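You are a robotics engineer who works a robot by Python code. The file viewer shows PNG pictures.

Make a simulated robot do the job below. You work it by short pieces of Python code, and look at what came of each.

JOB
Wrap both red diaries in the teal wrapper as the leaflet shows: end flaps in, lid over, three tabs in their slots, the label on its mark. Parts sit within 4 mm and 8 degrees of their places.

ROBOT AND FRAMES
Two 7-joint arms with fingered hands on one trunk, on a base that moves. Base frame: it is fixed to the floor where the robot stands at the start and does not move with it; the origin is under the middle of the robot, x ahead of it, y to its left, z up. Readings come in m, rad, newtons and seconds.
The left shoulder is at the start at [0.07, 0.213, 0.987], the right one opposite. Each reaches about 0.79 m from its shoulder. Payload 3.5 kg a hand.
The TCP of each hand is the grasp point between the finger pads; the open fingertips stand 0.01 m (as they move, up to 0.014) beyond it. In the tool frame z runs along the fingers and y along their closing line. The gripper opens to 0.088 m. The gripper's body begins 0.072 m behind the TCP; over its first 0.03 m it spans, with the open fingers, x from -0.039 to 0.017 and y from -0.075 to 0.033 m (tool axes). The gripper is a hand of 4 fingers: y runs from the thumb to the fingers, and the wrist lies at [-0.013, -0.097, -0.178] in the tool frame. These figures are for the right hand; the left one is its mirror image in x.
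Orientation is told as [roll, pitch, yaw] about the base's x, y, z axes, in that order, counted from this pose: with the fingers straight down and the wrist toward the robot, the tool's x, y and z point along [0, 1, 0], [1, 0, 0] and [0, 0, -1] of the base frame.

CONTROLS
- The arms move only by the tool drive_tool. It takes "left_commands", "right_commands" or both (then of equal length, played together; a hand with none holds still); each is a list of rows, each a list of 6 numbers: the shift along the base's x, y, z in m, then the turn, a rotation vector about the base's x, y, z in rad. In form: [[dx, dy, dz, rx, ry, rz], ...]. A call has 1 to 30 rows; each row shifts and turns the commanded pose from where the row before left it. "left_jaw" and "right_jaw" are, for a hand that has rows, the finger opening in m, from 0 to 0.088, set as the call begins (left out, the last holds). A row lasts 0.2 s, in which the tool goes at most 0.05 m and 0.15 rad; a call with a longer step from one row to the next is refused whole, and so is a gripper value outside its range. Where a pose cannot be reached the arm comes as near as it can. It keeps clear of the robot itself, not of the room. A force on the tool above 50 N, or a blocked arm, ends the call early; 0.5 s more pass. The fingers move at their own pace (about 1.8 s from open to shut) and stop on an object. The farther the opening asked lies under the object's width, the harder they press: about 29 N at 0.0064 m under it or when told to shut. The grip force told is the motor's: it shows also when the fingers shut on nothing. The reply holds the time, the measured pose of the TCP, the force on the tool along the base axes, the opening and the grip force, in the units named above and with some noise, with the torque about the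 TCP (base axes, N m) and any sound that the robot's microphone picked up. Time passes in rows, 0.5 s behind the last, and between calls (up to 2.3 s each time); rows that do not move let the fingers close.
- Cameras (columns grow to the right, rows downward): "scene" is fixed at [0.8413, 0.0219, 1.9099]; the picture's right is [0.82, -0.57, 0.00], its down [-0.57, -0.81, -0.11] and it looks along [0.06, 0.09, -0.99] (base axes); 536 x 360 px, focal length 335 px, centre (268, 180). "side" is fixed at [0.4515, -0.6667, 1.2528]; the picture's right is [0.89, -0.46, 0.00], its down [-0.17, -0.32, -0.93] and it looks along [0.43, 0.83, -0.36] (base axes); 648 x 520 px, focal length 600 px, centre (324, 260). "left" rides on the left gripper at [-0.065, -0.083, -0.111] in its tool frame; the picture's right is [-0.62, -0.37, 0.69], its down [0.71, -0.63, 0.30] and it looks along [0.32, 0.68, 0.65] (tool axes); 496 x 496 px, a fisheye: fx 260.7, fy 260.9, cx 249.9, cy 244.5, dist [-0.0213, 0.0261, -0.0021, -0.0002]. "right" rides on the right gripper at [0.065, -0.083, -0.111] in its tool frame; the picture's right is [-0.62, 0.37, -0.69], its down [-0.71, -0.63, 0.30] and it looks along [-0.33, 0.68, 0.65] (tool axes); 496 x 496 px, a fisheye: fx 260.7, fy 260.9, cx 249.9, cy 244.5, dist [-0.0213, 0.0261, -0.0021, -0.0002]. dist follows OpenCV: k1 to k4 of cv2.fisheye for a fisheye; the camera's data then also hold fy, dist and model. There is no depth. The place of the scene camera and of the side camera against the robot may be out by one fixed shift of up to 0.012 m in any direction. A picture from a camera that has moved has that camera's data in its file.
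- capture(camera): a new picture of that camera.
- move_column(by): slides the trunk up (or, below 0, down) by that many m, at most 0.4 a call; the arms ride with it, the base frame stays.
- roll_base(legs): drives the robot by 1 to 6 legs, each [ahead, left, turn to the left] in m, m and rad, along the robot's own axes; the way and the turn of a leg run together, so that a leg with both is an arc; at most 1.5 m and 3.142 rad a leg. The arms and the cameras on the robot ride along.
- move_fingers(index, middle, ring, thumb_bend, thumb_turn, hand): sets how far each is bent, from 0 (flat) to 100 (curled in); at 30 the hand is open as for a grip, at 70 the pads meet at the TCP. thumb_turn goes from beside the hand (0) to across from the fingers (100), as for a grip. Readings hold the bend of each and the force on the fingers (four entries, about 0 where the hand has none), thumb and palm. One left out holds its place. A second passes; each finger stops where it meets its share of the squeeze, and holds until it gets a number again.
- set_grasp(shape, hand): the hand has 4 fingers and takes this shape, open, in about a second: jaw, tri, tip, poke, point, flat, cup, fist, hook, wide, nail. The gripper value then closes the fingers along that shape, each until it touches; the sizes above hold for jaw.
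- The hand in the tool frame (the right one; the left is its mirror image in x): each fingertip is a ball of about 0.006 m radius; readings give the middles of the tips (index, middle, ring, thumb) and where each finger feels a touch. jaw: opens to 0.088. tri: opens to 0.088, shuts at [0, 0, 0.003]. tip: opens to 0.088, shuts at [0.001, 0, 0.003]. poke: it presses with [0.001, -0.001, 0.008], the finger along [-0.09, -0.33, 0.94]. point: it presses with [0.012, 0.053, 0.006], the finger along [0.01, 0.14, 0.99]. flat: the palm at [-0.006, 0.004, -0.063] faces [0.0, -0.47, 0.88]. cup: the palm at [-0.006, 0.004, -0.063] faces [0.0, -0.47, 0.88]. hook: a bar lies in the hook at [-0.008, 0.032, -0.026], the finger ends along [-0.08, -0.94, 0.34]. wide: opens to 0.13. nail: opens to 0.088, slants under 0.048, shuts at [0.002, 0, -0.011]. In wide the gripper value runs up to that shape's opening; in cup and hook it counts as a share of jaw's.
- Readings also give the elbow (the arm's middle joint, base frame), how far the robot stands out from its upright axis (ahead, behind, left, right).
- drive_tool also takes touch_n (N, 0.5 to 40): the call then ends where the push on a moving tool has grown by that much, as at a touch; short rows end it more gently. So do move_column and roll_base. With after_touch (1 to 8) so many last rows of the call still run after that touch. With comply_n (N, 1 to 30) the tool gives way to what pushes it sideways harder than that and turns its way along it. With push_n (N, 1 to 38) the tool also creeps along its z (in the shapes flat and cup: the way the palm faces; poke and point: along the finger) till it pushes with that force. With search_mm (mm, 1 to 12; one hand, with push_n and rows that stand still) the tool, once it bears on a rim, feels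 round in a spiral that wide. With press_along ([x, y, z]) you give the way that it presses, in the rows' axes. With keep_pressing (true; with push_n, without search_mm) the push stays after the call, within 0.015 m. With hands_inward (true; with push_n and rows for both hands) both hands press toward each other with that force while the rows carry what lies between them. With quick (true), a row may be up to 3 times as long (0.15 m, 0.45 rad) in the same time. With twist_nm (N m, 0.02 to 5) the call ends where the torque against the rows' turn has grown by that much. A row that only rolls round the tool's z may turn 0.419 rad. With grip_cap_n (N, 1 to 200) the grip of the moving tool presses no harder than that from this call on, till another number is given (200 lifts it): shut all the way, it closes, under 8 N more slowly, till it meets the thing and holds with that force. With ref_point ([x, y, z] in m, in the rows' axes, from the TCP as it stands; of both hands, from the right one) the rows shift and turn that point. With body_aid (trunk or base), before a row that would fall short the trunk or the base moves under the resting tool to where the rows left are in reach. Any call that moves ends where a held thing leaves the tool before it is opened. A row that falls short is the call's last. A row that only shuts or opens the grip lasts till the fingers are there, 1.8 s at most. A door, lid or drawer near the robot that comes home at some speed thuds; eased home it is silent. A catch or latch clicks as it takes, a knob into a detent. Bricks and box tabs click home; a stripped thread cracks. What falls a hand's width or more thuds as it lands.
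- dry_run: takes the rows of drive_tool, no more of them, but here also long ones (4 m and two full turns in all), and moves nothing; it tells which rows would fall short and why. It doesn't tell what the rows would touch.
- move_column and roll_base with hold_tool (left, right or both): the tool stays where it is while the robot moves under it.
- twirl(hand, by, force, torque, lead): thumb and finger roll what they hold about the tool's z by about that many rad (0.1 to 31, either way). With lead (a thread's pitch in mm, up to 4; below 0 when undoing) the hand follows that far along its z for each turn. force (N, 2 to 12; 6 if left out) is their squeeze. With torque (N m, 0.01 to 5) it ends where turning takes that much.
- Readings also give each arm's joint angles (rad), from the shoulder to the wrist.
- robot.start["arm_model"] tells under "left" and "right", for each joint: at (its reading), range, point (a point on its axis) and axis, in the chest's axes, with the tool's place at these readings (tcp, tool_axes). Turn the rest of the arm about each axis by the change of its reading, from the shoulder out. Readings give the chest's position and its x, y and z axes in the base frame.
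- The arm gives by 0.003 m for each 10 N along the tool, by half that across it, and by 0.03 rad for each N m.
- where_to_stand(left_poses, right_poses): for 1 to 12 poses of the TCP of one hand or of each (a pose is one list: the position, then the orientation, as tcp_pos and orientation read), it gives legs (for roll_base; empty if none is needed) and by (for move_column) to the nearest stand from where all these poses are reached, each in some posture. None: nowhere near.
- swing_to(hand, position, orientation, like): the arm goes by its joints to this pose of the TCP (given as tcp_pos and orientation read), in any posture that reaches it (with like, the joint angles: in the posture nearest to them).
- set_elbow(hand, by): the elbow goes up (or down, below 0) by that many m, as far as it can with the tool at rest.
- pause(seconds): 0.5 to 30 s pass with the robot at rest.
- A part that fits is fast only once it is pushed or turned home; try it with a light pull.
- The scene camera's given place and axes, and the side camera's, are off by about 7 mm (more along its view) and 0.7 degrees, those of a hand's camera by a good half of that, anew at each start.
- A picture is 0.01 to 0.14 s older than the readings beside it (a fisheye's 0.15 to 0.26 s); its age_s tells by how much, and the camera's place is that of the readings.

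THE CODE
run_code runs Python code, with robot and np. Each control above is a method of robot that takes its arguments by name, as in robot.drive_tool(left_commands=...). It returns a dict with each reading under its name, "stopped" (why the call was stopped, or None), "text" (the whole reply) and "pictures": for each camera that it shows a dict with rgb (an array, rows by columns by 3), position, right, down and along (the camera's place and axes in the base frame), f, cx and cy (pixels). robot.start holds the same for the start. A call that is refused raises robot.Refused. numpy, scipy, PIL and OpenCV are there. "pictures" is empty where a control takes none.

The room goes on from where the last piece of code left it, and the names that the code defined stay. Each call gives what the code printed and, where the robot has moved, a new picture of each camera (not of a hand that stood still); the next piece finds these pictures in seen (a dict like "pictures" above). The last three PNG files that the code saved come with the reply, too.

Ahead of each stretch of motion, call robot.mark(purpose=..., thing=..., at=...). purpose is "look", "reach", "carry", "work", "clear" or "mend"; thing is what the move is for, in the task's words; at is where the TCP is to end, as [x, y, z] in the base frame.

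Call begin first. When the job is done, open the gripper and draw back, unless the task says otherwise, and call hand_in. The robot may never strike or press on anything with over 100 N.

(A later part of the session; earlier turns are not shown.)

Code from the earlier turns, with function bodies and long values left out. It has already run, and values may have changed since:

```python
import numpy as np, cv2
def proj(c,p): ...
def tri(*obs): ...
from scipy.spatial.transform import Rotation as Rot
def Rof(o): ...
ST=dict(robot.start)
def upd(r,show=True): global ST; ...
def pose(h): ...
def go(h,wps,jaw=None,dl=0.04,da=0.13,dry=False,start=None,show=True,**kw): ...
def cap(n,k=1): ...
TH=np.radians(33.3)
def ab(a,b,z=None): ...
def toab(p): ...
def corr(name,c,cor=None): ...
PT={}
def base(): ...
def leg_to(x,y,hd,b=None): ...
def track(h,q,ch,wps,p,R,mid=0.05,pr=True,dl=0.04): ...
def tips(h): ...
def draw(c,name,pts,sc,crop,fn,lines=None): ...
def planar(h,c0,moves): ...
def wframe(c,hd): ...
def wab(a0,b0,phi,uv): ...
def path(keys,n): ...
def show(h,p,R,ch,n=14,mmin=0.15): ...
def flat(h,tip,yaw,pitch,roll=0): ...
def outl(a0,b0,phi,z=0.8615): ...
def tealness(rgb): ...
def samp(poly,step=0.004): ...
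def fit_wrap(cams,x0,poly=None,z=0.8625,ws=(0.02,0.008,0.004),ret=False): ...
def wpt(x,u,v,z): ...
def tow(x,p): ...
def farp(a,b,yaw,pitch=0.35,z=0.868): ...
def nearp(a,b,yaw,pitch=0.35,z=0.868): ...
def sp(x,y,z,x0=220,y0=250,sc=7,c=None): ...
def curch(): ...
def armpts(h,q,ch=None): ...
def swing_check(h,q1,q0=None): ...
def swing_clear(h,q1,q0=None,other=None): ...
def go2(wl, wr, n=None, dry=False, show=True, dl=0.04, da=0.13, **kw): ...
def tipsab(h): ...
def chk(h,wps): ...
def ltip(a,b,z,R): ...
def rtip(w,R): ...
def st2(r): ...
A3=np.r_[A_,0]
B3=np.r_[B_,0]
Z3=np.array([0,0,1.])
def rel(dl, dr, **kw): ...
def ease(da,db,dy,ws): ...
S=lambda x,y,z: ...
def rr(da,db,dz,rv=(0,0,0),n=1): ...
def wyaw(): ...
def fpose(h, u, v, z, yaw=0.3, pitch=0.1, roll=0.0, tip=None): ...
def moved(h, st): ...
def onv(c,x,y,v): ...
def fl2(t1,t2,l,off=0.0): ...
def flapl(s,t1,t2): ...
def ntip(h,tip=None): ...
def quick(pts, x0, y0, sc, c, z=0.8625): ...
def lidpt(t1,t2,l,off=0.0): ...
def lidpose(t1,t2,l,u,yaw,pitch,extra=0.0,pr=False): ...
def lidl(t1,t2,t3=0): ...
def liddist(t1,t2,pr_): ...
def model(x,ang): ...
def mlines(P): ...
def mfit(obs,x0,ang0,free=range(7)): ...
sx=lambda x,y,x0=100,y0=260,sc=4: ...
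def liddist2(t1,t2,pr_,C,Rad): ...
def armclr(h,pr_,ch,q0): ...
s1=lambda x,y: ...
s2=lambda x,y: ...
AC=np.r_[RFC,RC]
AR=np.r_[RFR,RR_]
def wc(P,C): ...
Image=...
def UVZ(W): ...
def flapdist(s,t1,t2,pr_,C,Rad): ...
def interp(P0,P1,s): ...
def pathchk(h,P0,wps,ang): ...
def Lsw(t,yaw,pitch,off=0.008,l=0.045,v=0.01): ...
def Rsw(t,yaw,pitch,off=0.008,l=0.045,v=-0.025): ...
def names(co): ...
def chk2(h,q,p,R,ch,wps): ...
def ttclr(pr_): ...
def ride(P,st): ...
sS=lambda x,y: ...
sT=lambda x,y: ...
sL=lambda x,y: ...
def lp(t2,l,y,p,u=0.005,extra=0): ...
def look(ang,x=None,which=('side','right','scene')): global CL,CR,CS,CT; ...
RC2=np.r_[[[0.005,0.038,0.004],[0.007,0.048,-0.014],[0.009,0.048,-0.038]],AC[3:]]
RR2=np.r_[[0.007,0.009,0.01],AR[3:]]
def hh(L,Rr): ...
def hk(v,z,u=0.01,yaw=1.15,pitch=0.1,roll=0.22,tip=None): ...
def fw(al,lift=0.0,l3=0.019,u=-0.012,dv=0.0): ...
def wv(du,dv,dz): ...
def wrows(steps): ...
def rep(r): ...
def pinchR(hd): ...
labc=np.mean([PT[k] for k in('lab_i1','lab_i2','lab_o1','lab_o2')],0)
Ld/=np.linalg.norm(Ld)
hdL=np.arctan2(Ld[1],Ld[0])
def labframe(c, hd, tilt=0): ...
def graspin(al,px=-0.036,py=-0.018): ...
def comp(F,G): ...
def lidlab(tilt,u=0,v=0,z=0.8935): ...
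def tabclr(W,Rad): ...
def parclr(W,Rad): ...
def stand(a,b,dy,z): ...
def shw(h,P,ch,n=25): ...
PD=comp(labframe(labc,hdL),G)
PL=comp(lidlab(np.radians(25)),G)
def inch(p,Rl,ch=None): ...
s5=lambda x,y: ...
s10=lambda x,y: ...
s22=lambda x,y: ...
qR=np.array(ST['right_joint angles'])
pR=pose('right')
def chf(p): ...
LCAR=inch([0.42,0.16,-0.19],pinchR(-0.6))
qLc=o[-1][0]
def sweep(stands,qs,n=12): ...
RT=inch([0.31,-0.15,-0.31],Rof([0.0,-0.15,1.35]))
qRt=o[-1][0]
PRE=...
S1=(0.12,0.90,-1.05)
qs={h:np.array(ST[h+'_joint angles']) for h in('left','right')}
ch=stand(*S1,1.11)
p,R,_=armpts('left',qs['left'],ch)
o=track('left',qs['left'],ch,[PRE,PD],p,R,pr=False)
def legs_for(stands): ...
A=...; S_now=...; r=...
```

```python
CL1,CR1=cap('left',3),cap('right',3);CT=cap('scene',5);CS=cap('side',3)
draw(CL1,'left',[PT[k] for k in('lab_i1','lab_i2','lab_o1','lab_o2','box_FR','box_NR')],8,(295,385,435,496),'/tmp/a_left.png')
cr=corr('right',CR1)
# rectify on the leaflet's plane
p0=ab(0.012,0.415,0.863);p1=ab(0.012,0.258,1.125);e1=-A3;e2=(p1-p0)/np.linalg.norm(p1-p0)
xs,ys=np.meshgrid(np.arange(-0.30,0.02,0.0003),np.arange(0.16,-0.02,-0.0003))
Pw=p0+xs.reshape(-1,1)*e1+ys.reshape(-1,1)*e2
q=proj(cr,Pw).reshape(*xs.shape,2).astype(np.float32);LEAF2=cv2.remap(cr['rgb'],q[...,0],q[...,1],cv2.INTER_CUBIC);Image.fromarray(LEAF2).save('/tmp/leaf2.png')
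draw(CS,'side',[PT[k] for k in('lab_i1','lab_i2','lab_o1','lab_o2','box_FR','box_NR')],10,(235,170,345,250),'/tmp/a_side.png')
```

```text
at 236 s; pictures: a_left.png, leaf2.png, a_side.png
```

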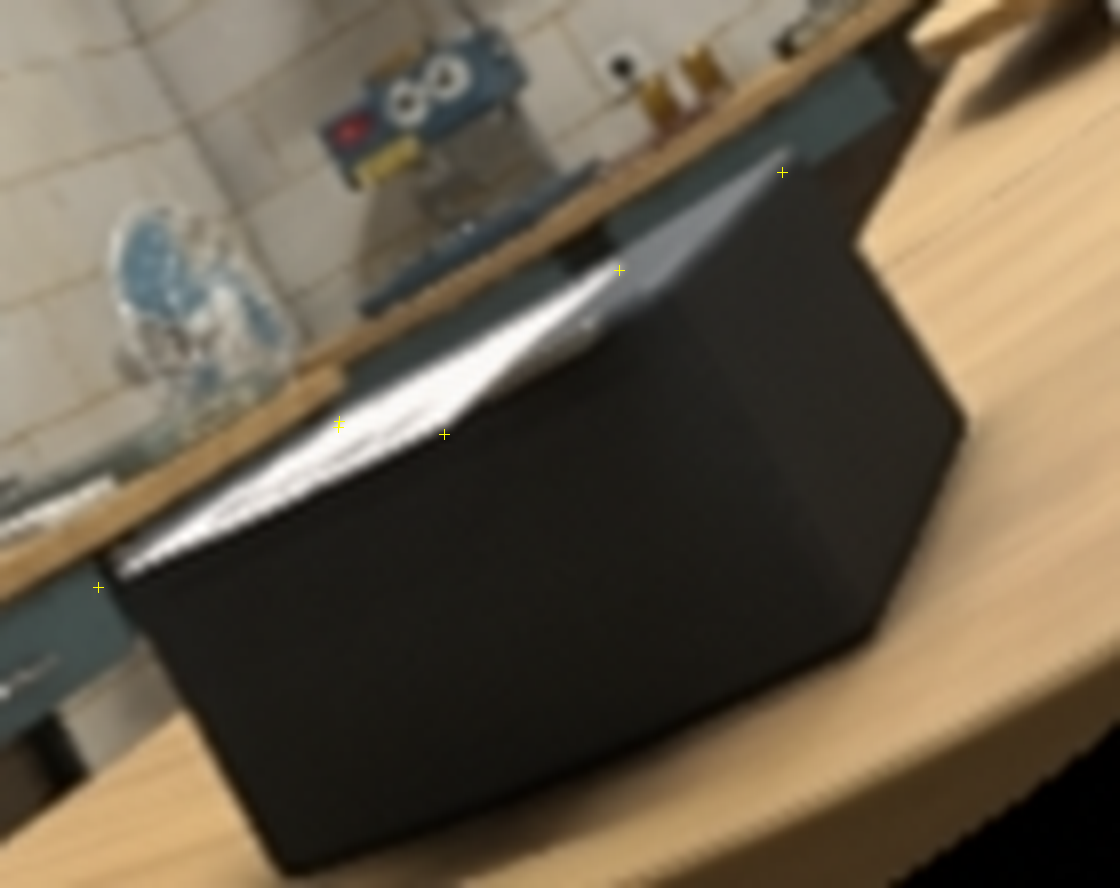

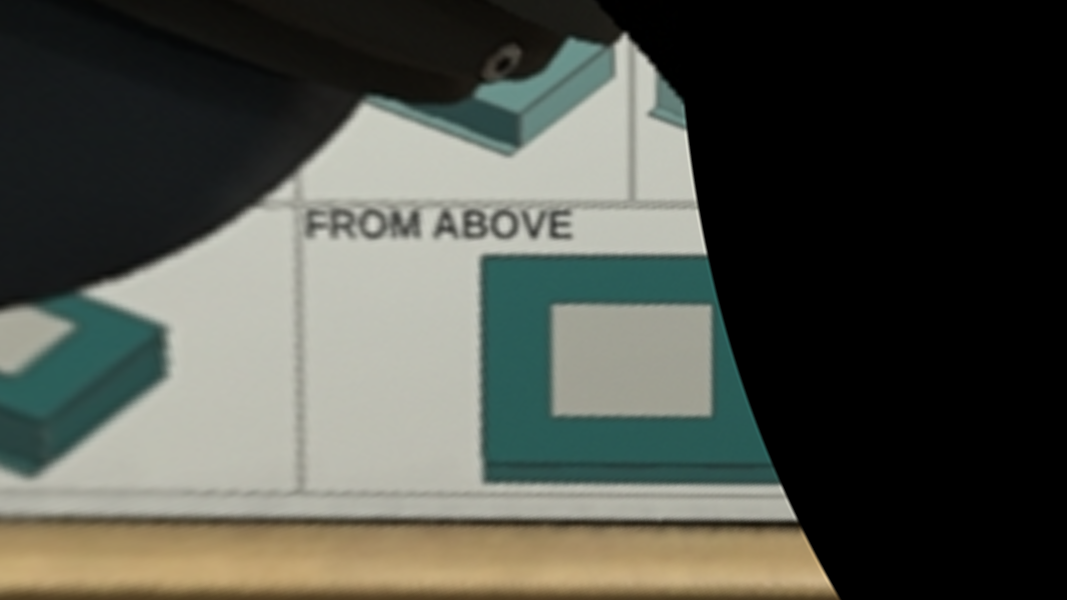

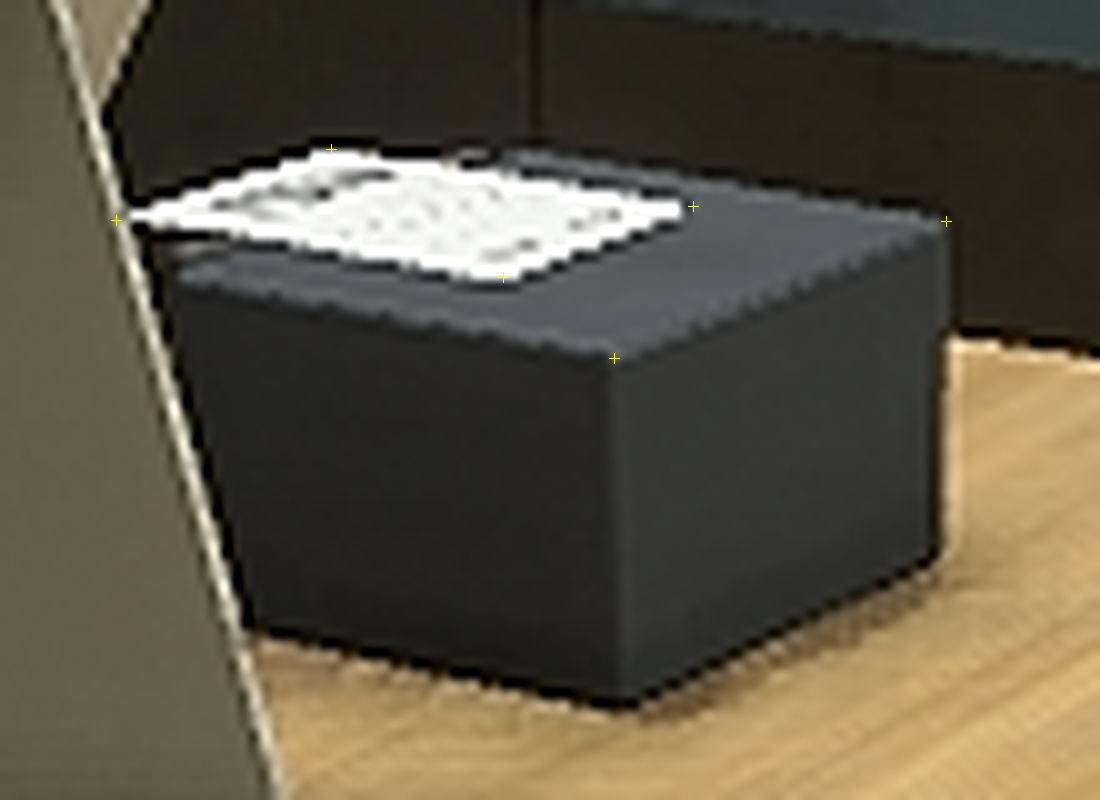

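```python
labc[2]=0.9352
G=graspin(np.radians(27),-0.038,-0.012);PD=comp(labframe(labc,hdL),G);PRE=(PD[0]-0.045*PD[1][:,2],PD[1])
robot.mark(purpose='reach',thing='label on the dispenser',at=[float(x) for x in PD[0]])
r=upd(robot.move_column(by=-0.12))
if not r['stopped']:
    P1=(PD[0]-0.12*PD[1][:,2]+0.015*B3,interp(pose('left'),PD,0.85)[1])
    r=go('left',[(P1[0],P1[1],4),(PRE[0],PRE[1],4)],jaw=0.036)
print(ST['left_fingertips'],np.round(ST['left_joint angles'],2),pose('left')[0]-PRE[0],np.degrees(Rot.from_matrix(pose('left')[1]@PRE[1].T).as_rotvec()))
CL,CT=cap('left',3),cap('scene',5)
LP_=[PT[k] for k in('lab_i1','lab_i2','lab_o2','lab_o1','lab_i1')]
draw(CL,'left',list(tips('left')),3,(100,150,450,480),'/tmp/a_left.png',[LP_])
draw(CT,'scene',list(tips('left')),9,(125,35,250,130),'/tmp/a_scene.png',[LP_])
```

```text
t 238.4 stopped: None
  L [0.6901 0.5918 0.9313] [-0.552 -1.569 -0.532] F [-0.9, -0.5, 0.2] w 0.0856 g 0.1 ff [0.1, 0.0, 0.1, 0.0, 0.0, 0.0]
  R [0.4469 0.3664 0.8087] [ 0.005 -0.148  0.879] F [-0.4, -0.5, 0.4] w 0.0001 g 0.0 ff [0.0, 0.0, 0.0, 0.0, 0.0, 0.1]
t 240.5 stopped: None
  L [0.8499 0.4957 0.9328] [-2.804 -1.568  2.223] F [0.4, -0.3, -0.2] w 0.0343 g 0.1 ff [0.1, 0.1, 0.1, 0.0, 0.1, 0.0]
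  R [0.4468 0.3659 0.8082] [ 0.005 -0.15   0.879] F [-0.2, 0.4, 0.3] w 0.0001 g 0.1 ff [0.1, 0.0, 0.1, 0.0, 0.1, 0.0]
   ["left joints allow a turn about the tool's z of: [0.873, -2.793]"]
[[-0.0073, 0.023, 0.0036], [0.0078, 0.0239, 0.0031], [0.0211, -0.0061, -0.0464], [0.0, -0.0252, 0.0027]] [ 0.58  0.47  1.9   1.38 -1.23 -0.17 -2.43] [ 0.0005 -0.0009 -0.0024] [-0.1273 -0.0973 -0.0722]
at 240 s; pictures: scene, right, left, side, a_left.png, a_scene.png
```

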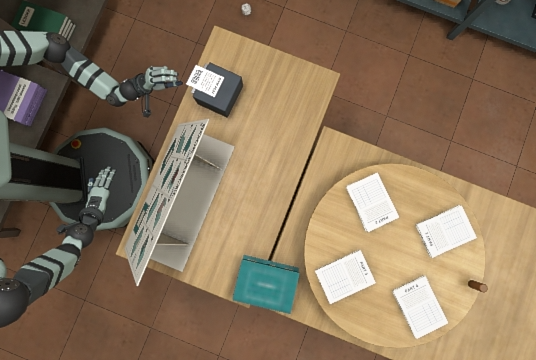

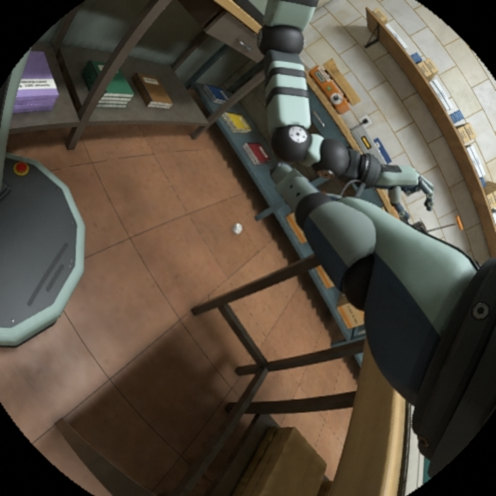

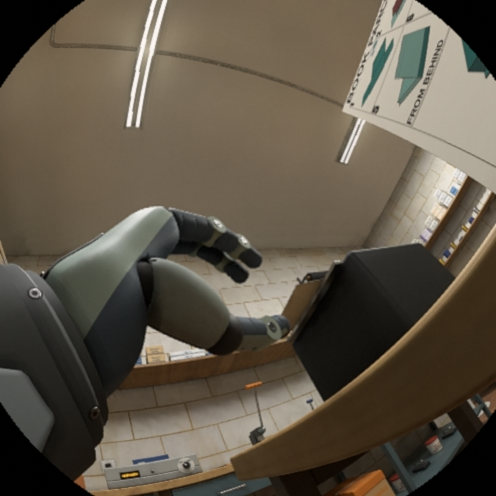

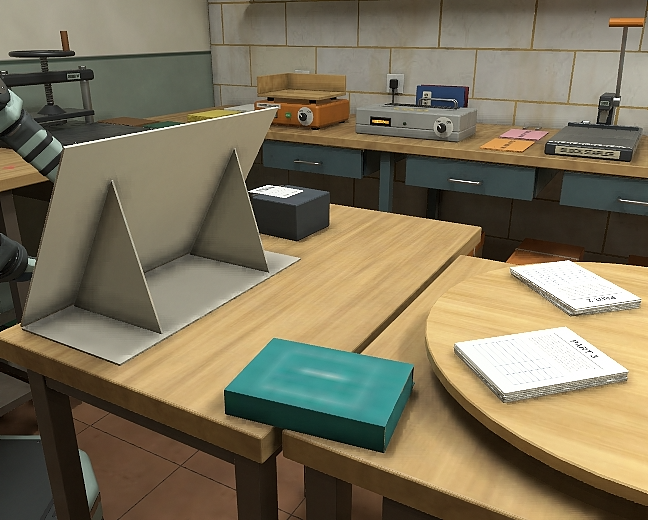

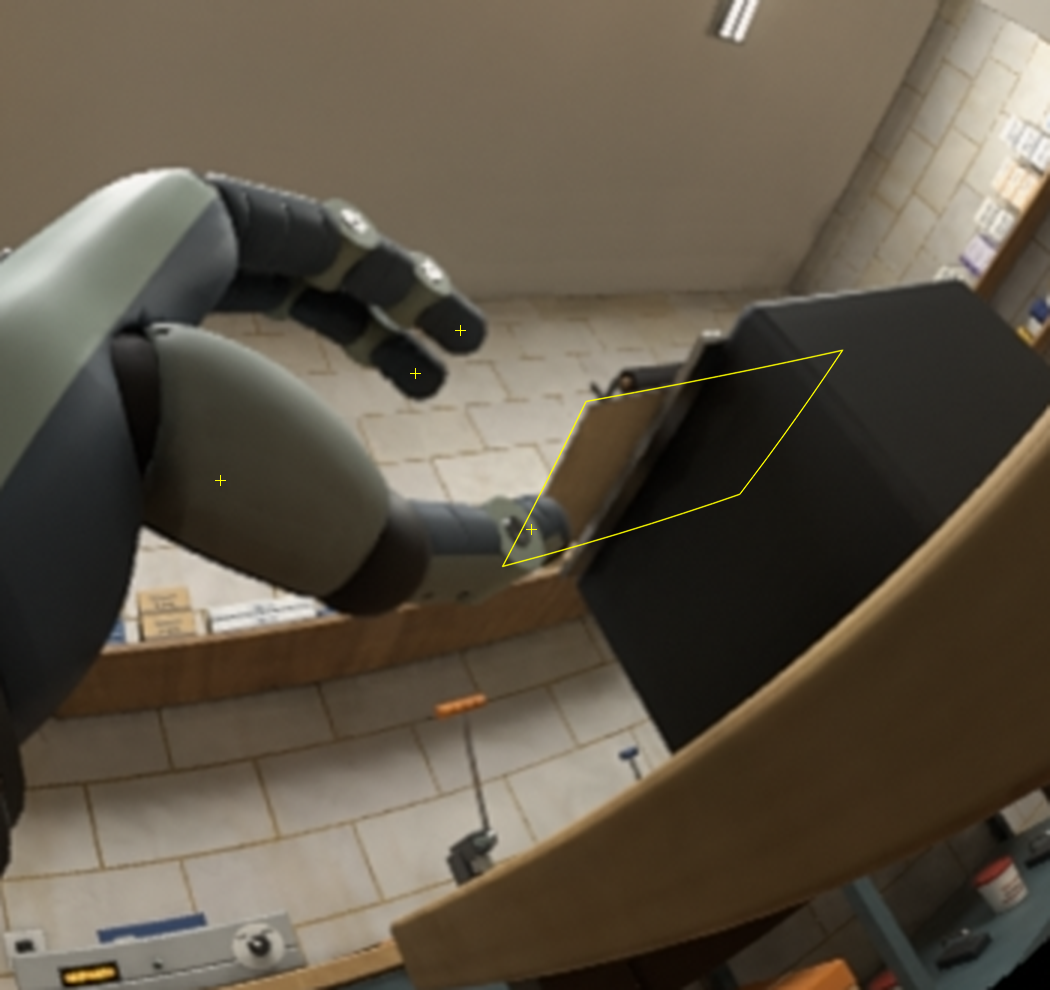

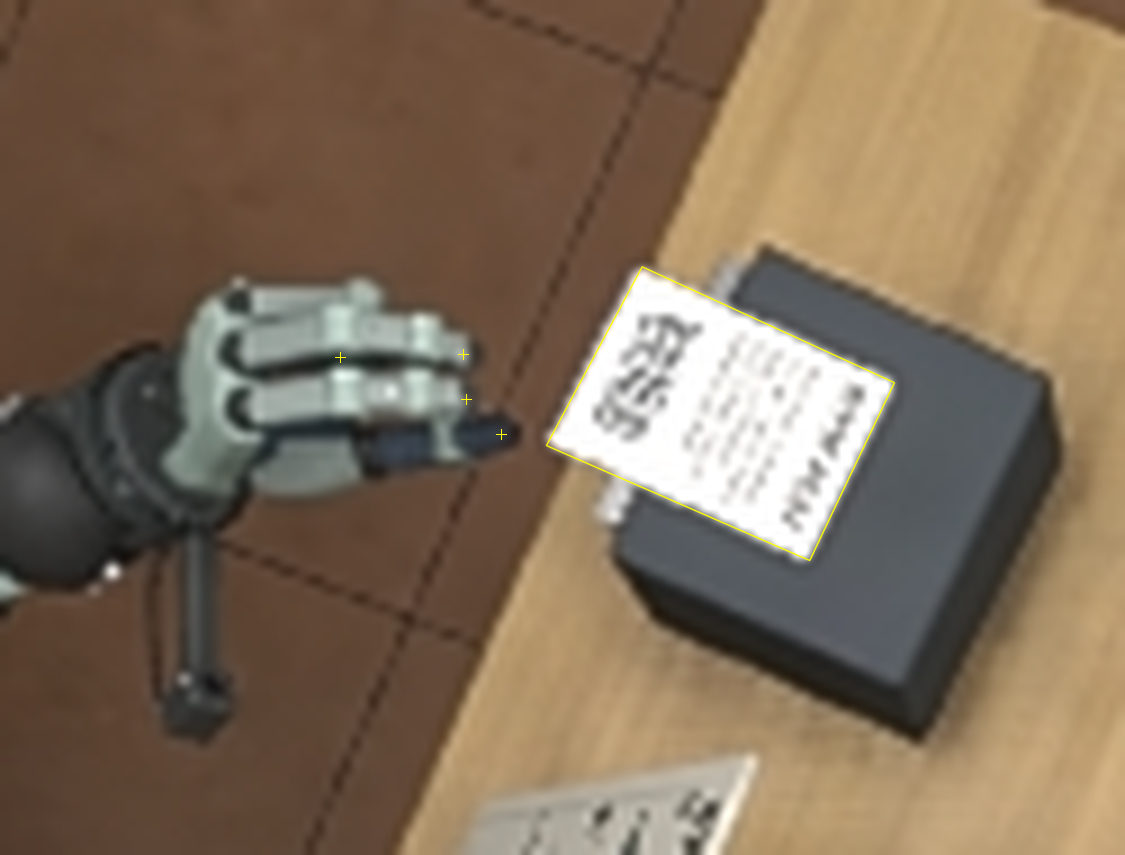

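```python
r=go('left',[(PD[0],PD[1],4)],touch_n=4)
print(pose('left')[0]-PD[0])
if not r['stopped']:
    r=upd(robot.drive_tool(left_commands=[[0]*6],left_jaw=0.0,grip_cap_n=10))
    print(ST['left_fingertips'],ST.get('left_touch'),pose('left')[0]-PD[0])
CL,CT=cap('left',3),cap('scene',5)
draw(CL,'left',list(tips('left')),4,(160,190,420,420),'/tmp/a_left.png',[LP_])
draw(CT,'scene',list(tips('left')),9,(135,35,260,130),'/tmp/a_scene.png',[LP_])
```

```text
t 242.7 stopped: None
  L [0.8843 0.4721 0.9376] [-0.009 -1.565 -0.57 ] F [0.6, -0.5, -0.9] w 0.0343 g 0.1 ff [0.1, 0.0, 0.0, 0.0, 0.0, 0.0]
  R [0.4475 0.3666 0.81  ] [ 0.005 -0.15   0.879] F [0.8, 0.6, -0.5] w 0.0001 g 0.0 ff [0.0, 0.0, 0.0, 0.0, 0.0, 0.0]
   ["left joints allow a turn about the tool's z of: [3.142, -2.793]"]
[-0.0028  0.0001  0.0024]
t 244.6 stopped: None
  L [0.8847 0.4718 0.9381] [-0.08  -1.566 -0.5  ] F [0.1, -0.8, 1.4] w 0.0002 g 10.0 ff [6.7, 3.1, 0.1, 0.1, 5.9, 0.1]
  R [0.4476 0.3664 0.8099] [ 0.005 -0.15   0.879] F [0.6, -0.5, 0.3] w 0.0001 g 0.1 ff [0.0, 0.0, 0.0, 0.1, 0.1, 0.0]
   ["left joints allow a turn about the tool's z of: [3.142, -2.793]"]
[[-0.0066, 0.0031, 0.0042], [0.0068, 0.0031, 0.0029], [0.0216, -0.0065, -0.0488], [-0.0005, -0.0055, 0.0022]] [[-0.0072, -0.001, 0.0036], [0.0068, -0.0003, 0.0038], None, [-0.0002, -0.0012, 0.003]] [-0.0024 -0.0002  0.0029]
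at 245 s; pictures: scene, left, side, a_left.png, a_scene.png
```

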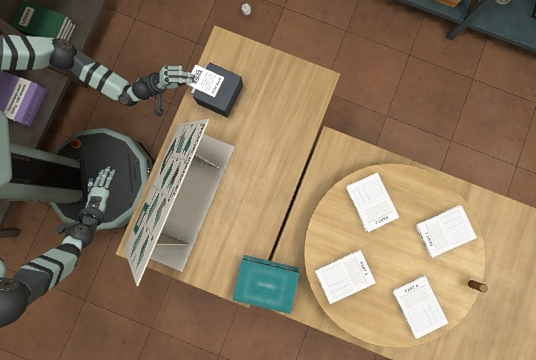

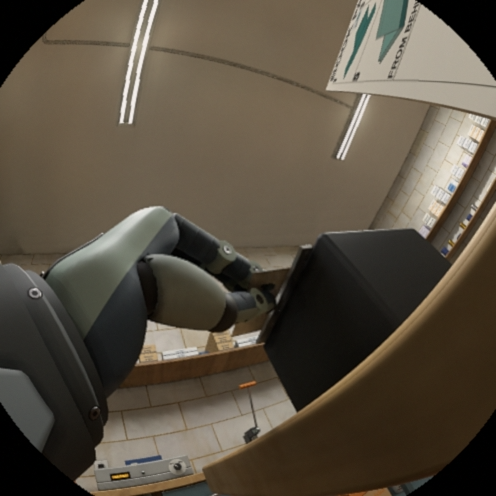

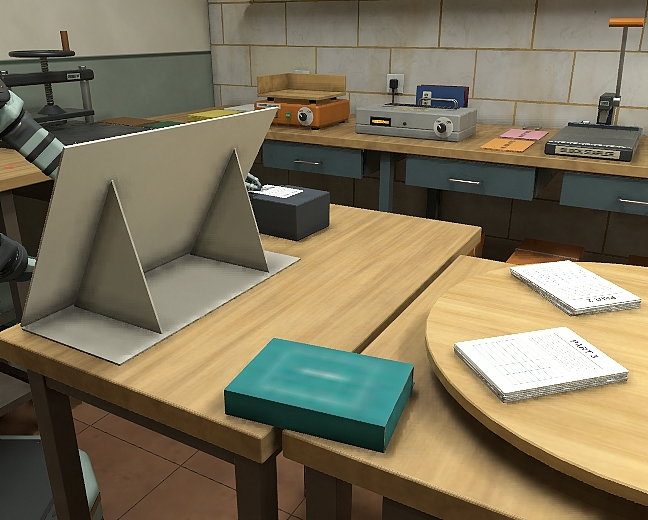

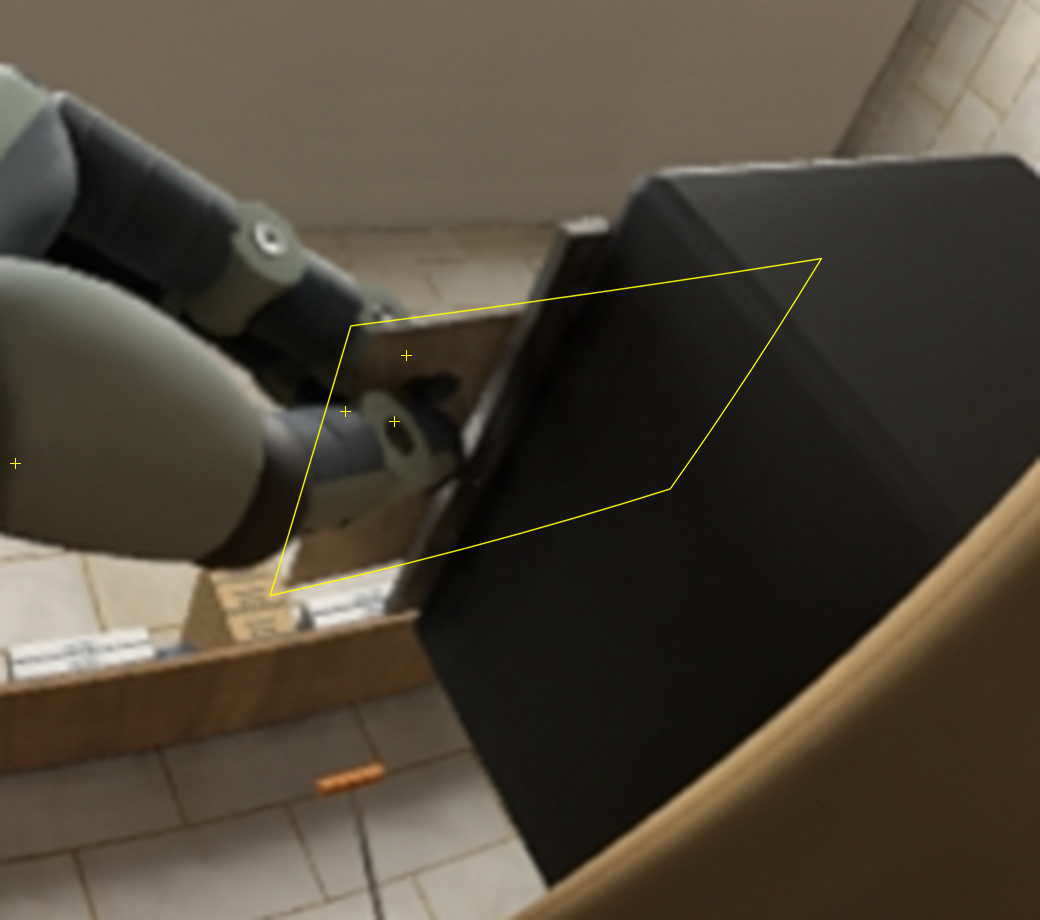

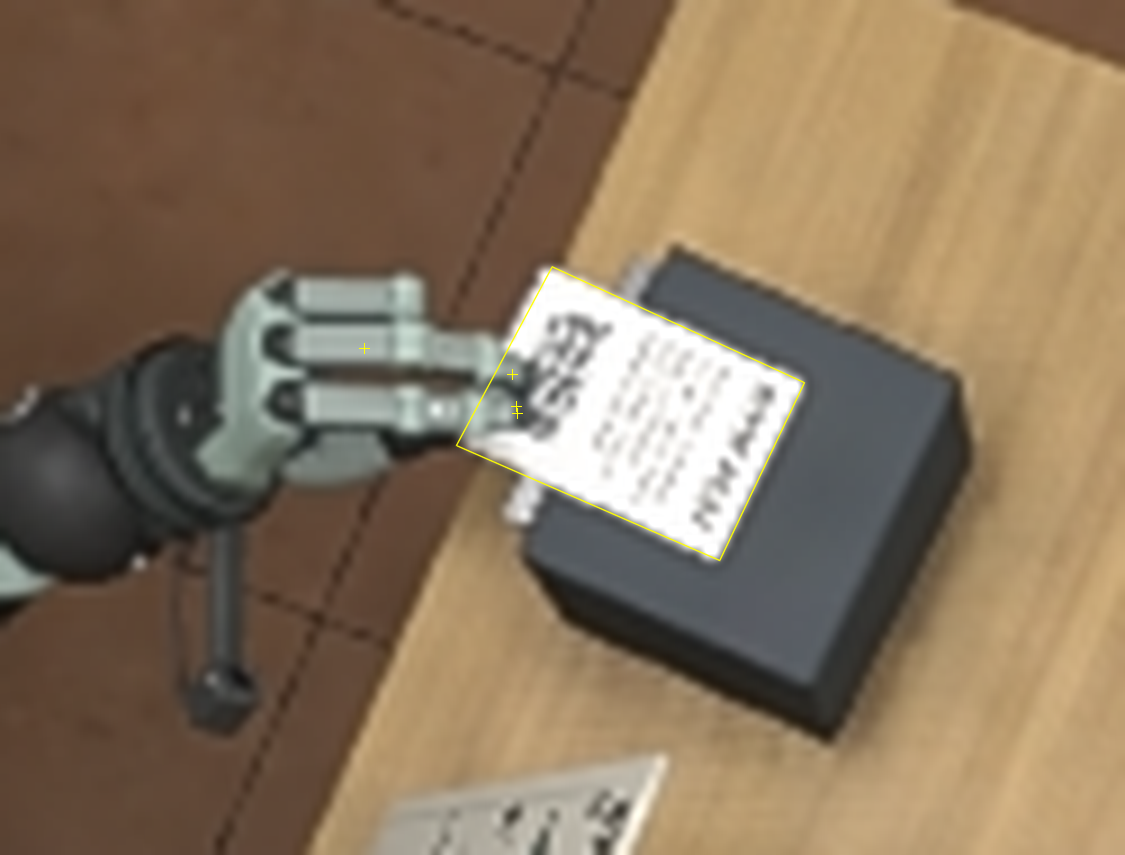

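```python
robot.mark(purpose='carry',thing='label to its mark on the lid',at=[float(x) for x in PL[0]])
p,R=pose('left')
r=go('left',[(p+0.012*Z3-0.008*Ld,R,2),(p+0.035*Z3-0.03*Ld,R,2)],touch_n=7)
print(ST['left_fingertips'],ST.get('left_touch'),pose('left')[0]-p)
CL,CT,CS=cap('left',3),cap('scene',5),cap('side',3)
draw(CL,'left',list(tips('left')),4,(160,190,420,420),'/tmp/a_left.png')
draw(CT,'scene',list(tips('left')),9,(125,25,250,120),'/tmp/a_scene.png',[LP_])
draw(CS,'side',None,10,(225,145,335,225),'/tmp/a_side.png')
```

```text
t 247.0 stopped: None
  L [0.8707 0.4988 0.9704] [ 0.003 -1.564 -0.584] F [-0.2, 0.2, 0.0] w 0.0002 g 9.8 ff [3.4, 3.2, 0.1, 0.0, 7.9, 0.0]
  R [0.4476 0.3667 0.8099] [ 0.005 -0.15   0.879] F [0.9, -0.4, 0.4] w 0.0001 g 0.0 ff [0.0, 0.0, 0.0, 0.0, 0.0, 0.0]
   ["left joints allow a turn about the tool's z of: [1.047, -2.094]"]
[[-0.0068, 0.0041, 0.0024], [0.0077, 0.0031, 0.0033], [0.0203, -0.0039, -0.0548], [0.0001, -0.0029, 0.0009]] [[-0.0055, -0.0003, 0.003], [0.0049, -0.0007, 0.0008], None, [-0.0002, 0.0008, 0.0013]] [-0.014   0.027   0.0323]
at 247 s; pictures: scene, left, side, a_left.png, a_scene.png, a_side.png
```

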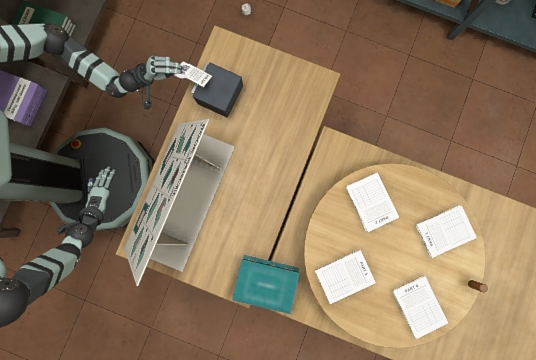

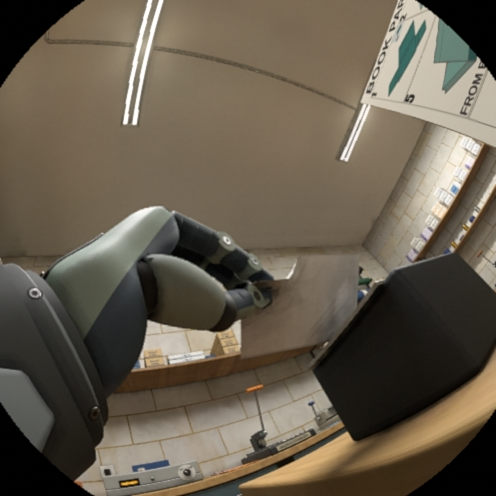

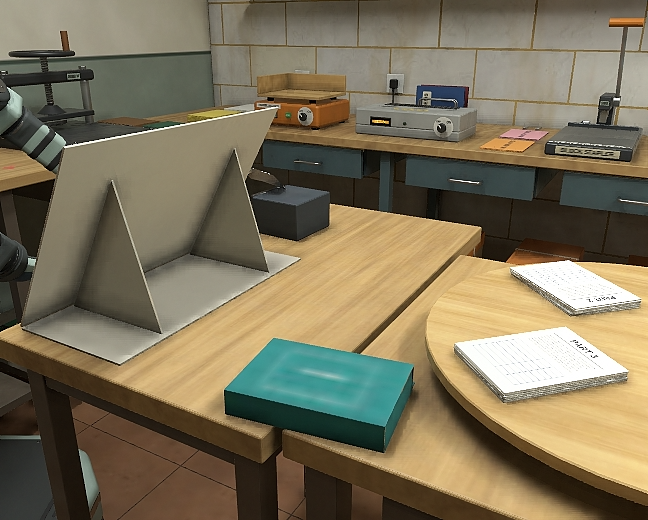

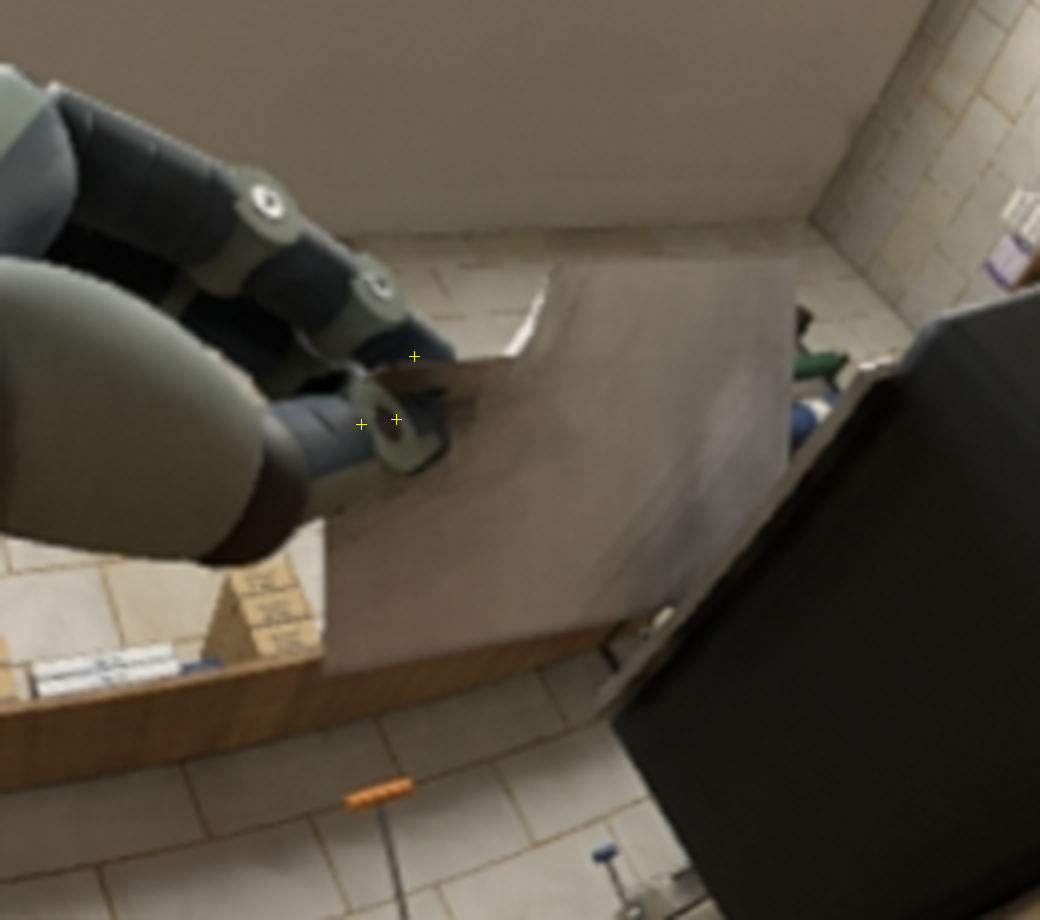

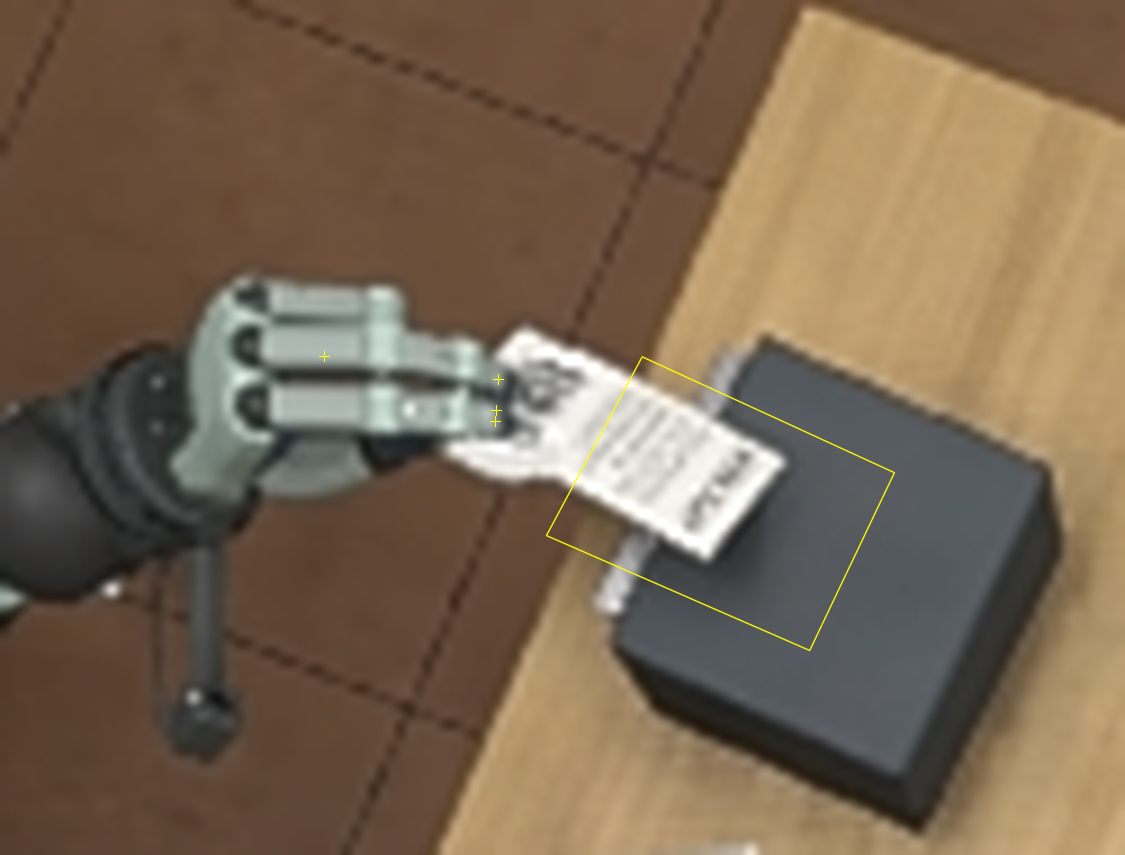

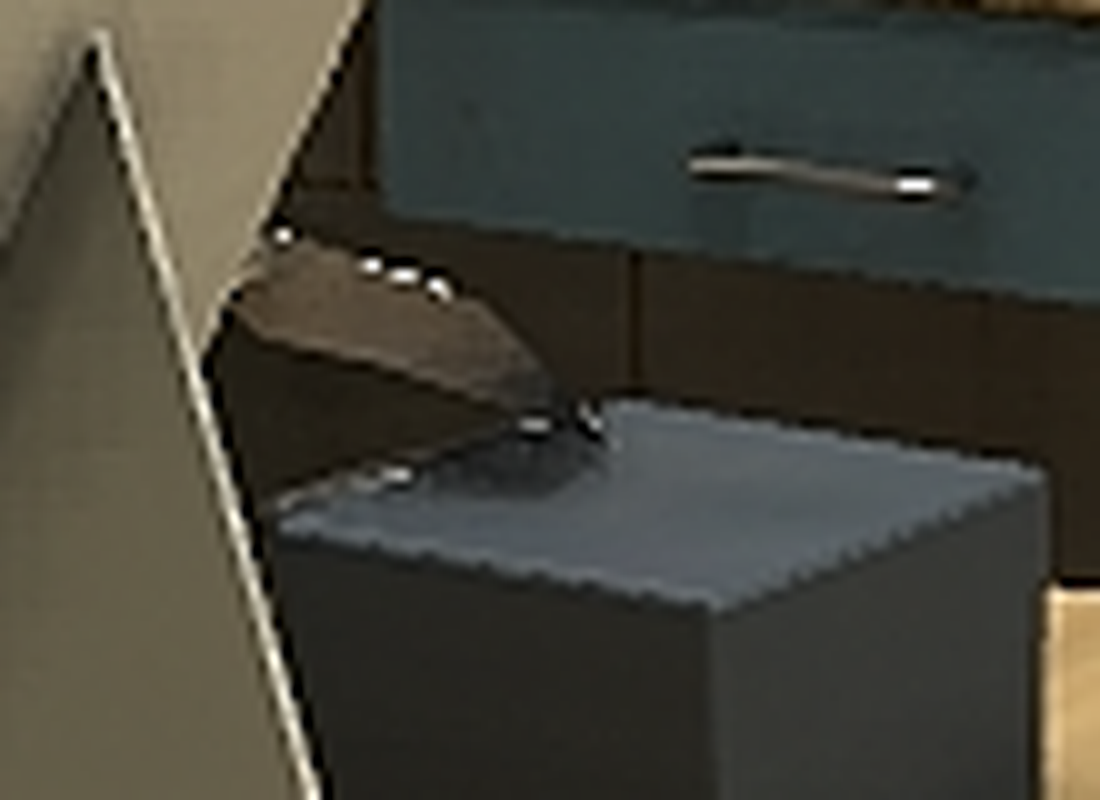

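```python
cl,ct,cs=corr('left',CL),corr('scene',CT),corr('side',CS)
a4=lambda x,y: sx(x,y,160,190,4); a9=lambda x,y: sx(x,y,125,25,9); a10=lambda x,y: sx(x,y,225,145,10)
Q={'o1':tri((cl,*a4(325,675)),(ct,*a9(525,327))),'o2':tri((cl,*a4(355,368)),(ct,*a9(440,450))),'k1':tri((cl,*a4(520,355)),(ct,*a9(510,480))),'k2':tri((cl,*a4(555,265)),(ct,*a9(560,478))),'i2':tri((cl,*a4(795,260)),(ct,*a9(708,562)),(cs,*a10(450,295))),'i1':tri((ct,*a9(787,460)),(cs,*a10(605,445)))}
p,R=pose('left');F=labframe(p,hdL)
for k,v in Q.items():
    w=v[0] if isinstance(v,tuple) else v
    print(k,v if isinstance(v,tuple) else '',(F[1].T@(w-p)).round(4),'tool',(R.T@(w-p)).round(4))
```

```text
o1 (array([0.8963, 0.527 , 0.946 ]), [0.0007, 0.0007]) [-0.0118  0.0362 -0.0244] tool [ 0.0376 -0.0244  0.006 ]
o2 (array([0.8492, 0.5007, 0.963 ]), [0.0004, 0.0004]) [-0.0123 -0.0177 -0.0074] tool [-0.0102 -0.0076 -0.019 ]
k1 (array([0.8623, 0.4795, 0.9618]), [0.0001, 0.0001]) [ 0.0126 -0.0169 -0.0086] tool [-0.0208 -0.0085  0.0036]
k2 (array([0.8752, 0.4626, 0.9816]), [0.0014, 0.0014]) [ 0.0336 -0.0141  0.0112] tool [-0.0278  0.0113  0.0235]
i2 (array([0.8968, 0.4172, 0.975 ]), [0.002, 0.0035, 0.0042]) [ 0.0838 -0.0178  0.0046] tool [-0.0538  0.0051  0.0666]
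i1 (array([0.9404, 0.4456, 0.9351]), [0.0021, 0.0021]) [ 0.0808  0.0341 -0.0353] tool [-0.0062 -0.0347  0.0877]
at 247 s; pictures: none, as the robot has not moved
```

```python
r=upd(robot.drive_tool(left_commands=rr(0,0,0.012,n=2)+[[0]*6]*4,grip_cap_n=3))
print(ST['left_fingertips'],ST.get('left_touch'))
def lab_look():
    global CL,CT,CS
    CL,CT,CS=cap('left',3),cap('scene',5),cap('side',3)
    draw(CL,'left',None,4,(160,190,420,420),'/tmp/a_left.png')
    draw(CT,'scene',None,9,(125,25,250,120),'/tmp/a_scene.png')
    draw(CS,'side',None,10,(225,145,335,225),'/tmp/a_side.png')
lab_look()
```

```text
t 248.5 stopped: None
  L [0.8703 0.4976 0.9828] [-0.012 -1.565 -0.566] F [-0.3, 0.2, -0.8] w 0.0002 g 3.1 ff [0.9, 1.1, 0.1, 0.0, 3.1, 0.1]
  R [0.4476 0.3667 0.81  ] [ 0.005 -0.15   0.879] F [0.7, -0.1, -1.1] w 0.0001 g 0.1 ff [0.0, 0.1, 0.0, 0.0, 0.0, 0.0]
   ["left joints allow a turn about the tool's z of: [1.047, -2.094]"]
[[-0.0068, 0.0041, 0.0024], [0.0076, 0.0039, 0.0033], [0.0203, -0.0049, -0.052], [-0.0008, -0.0037, 0.0017]] [[-0.0044, 0.0006, 0.0037], [0.0056, -0.0004, 0.0022], None, [-0.0002, 0.0006, 0.0024]]
at 249 s; pictures: scene, left, side, a_left.png, a_scene.png, a_side.png
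```

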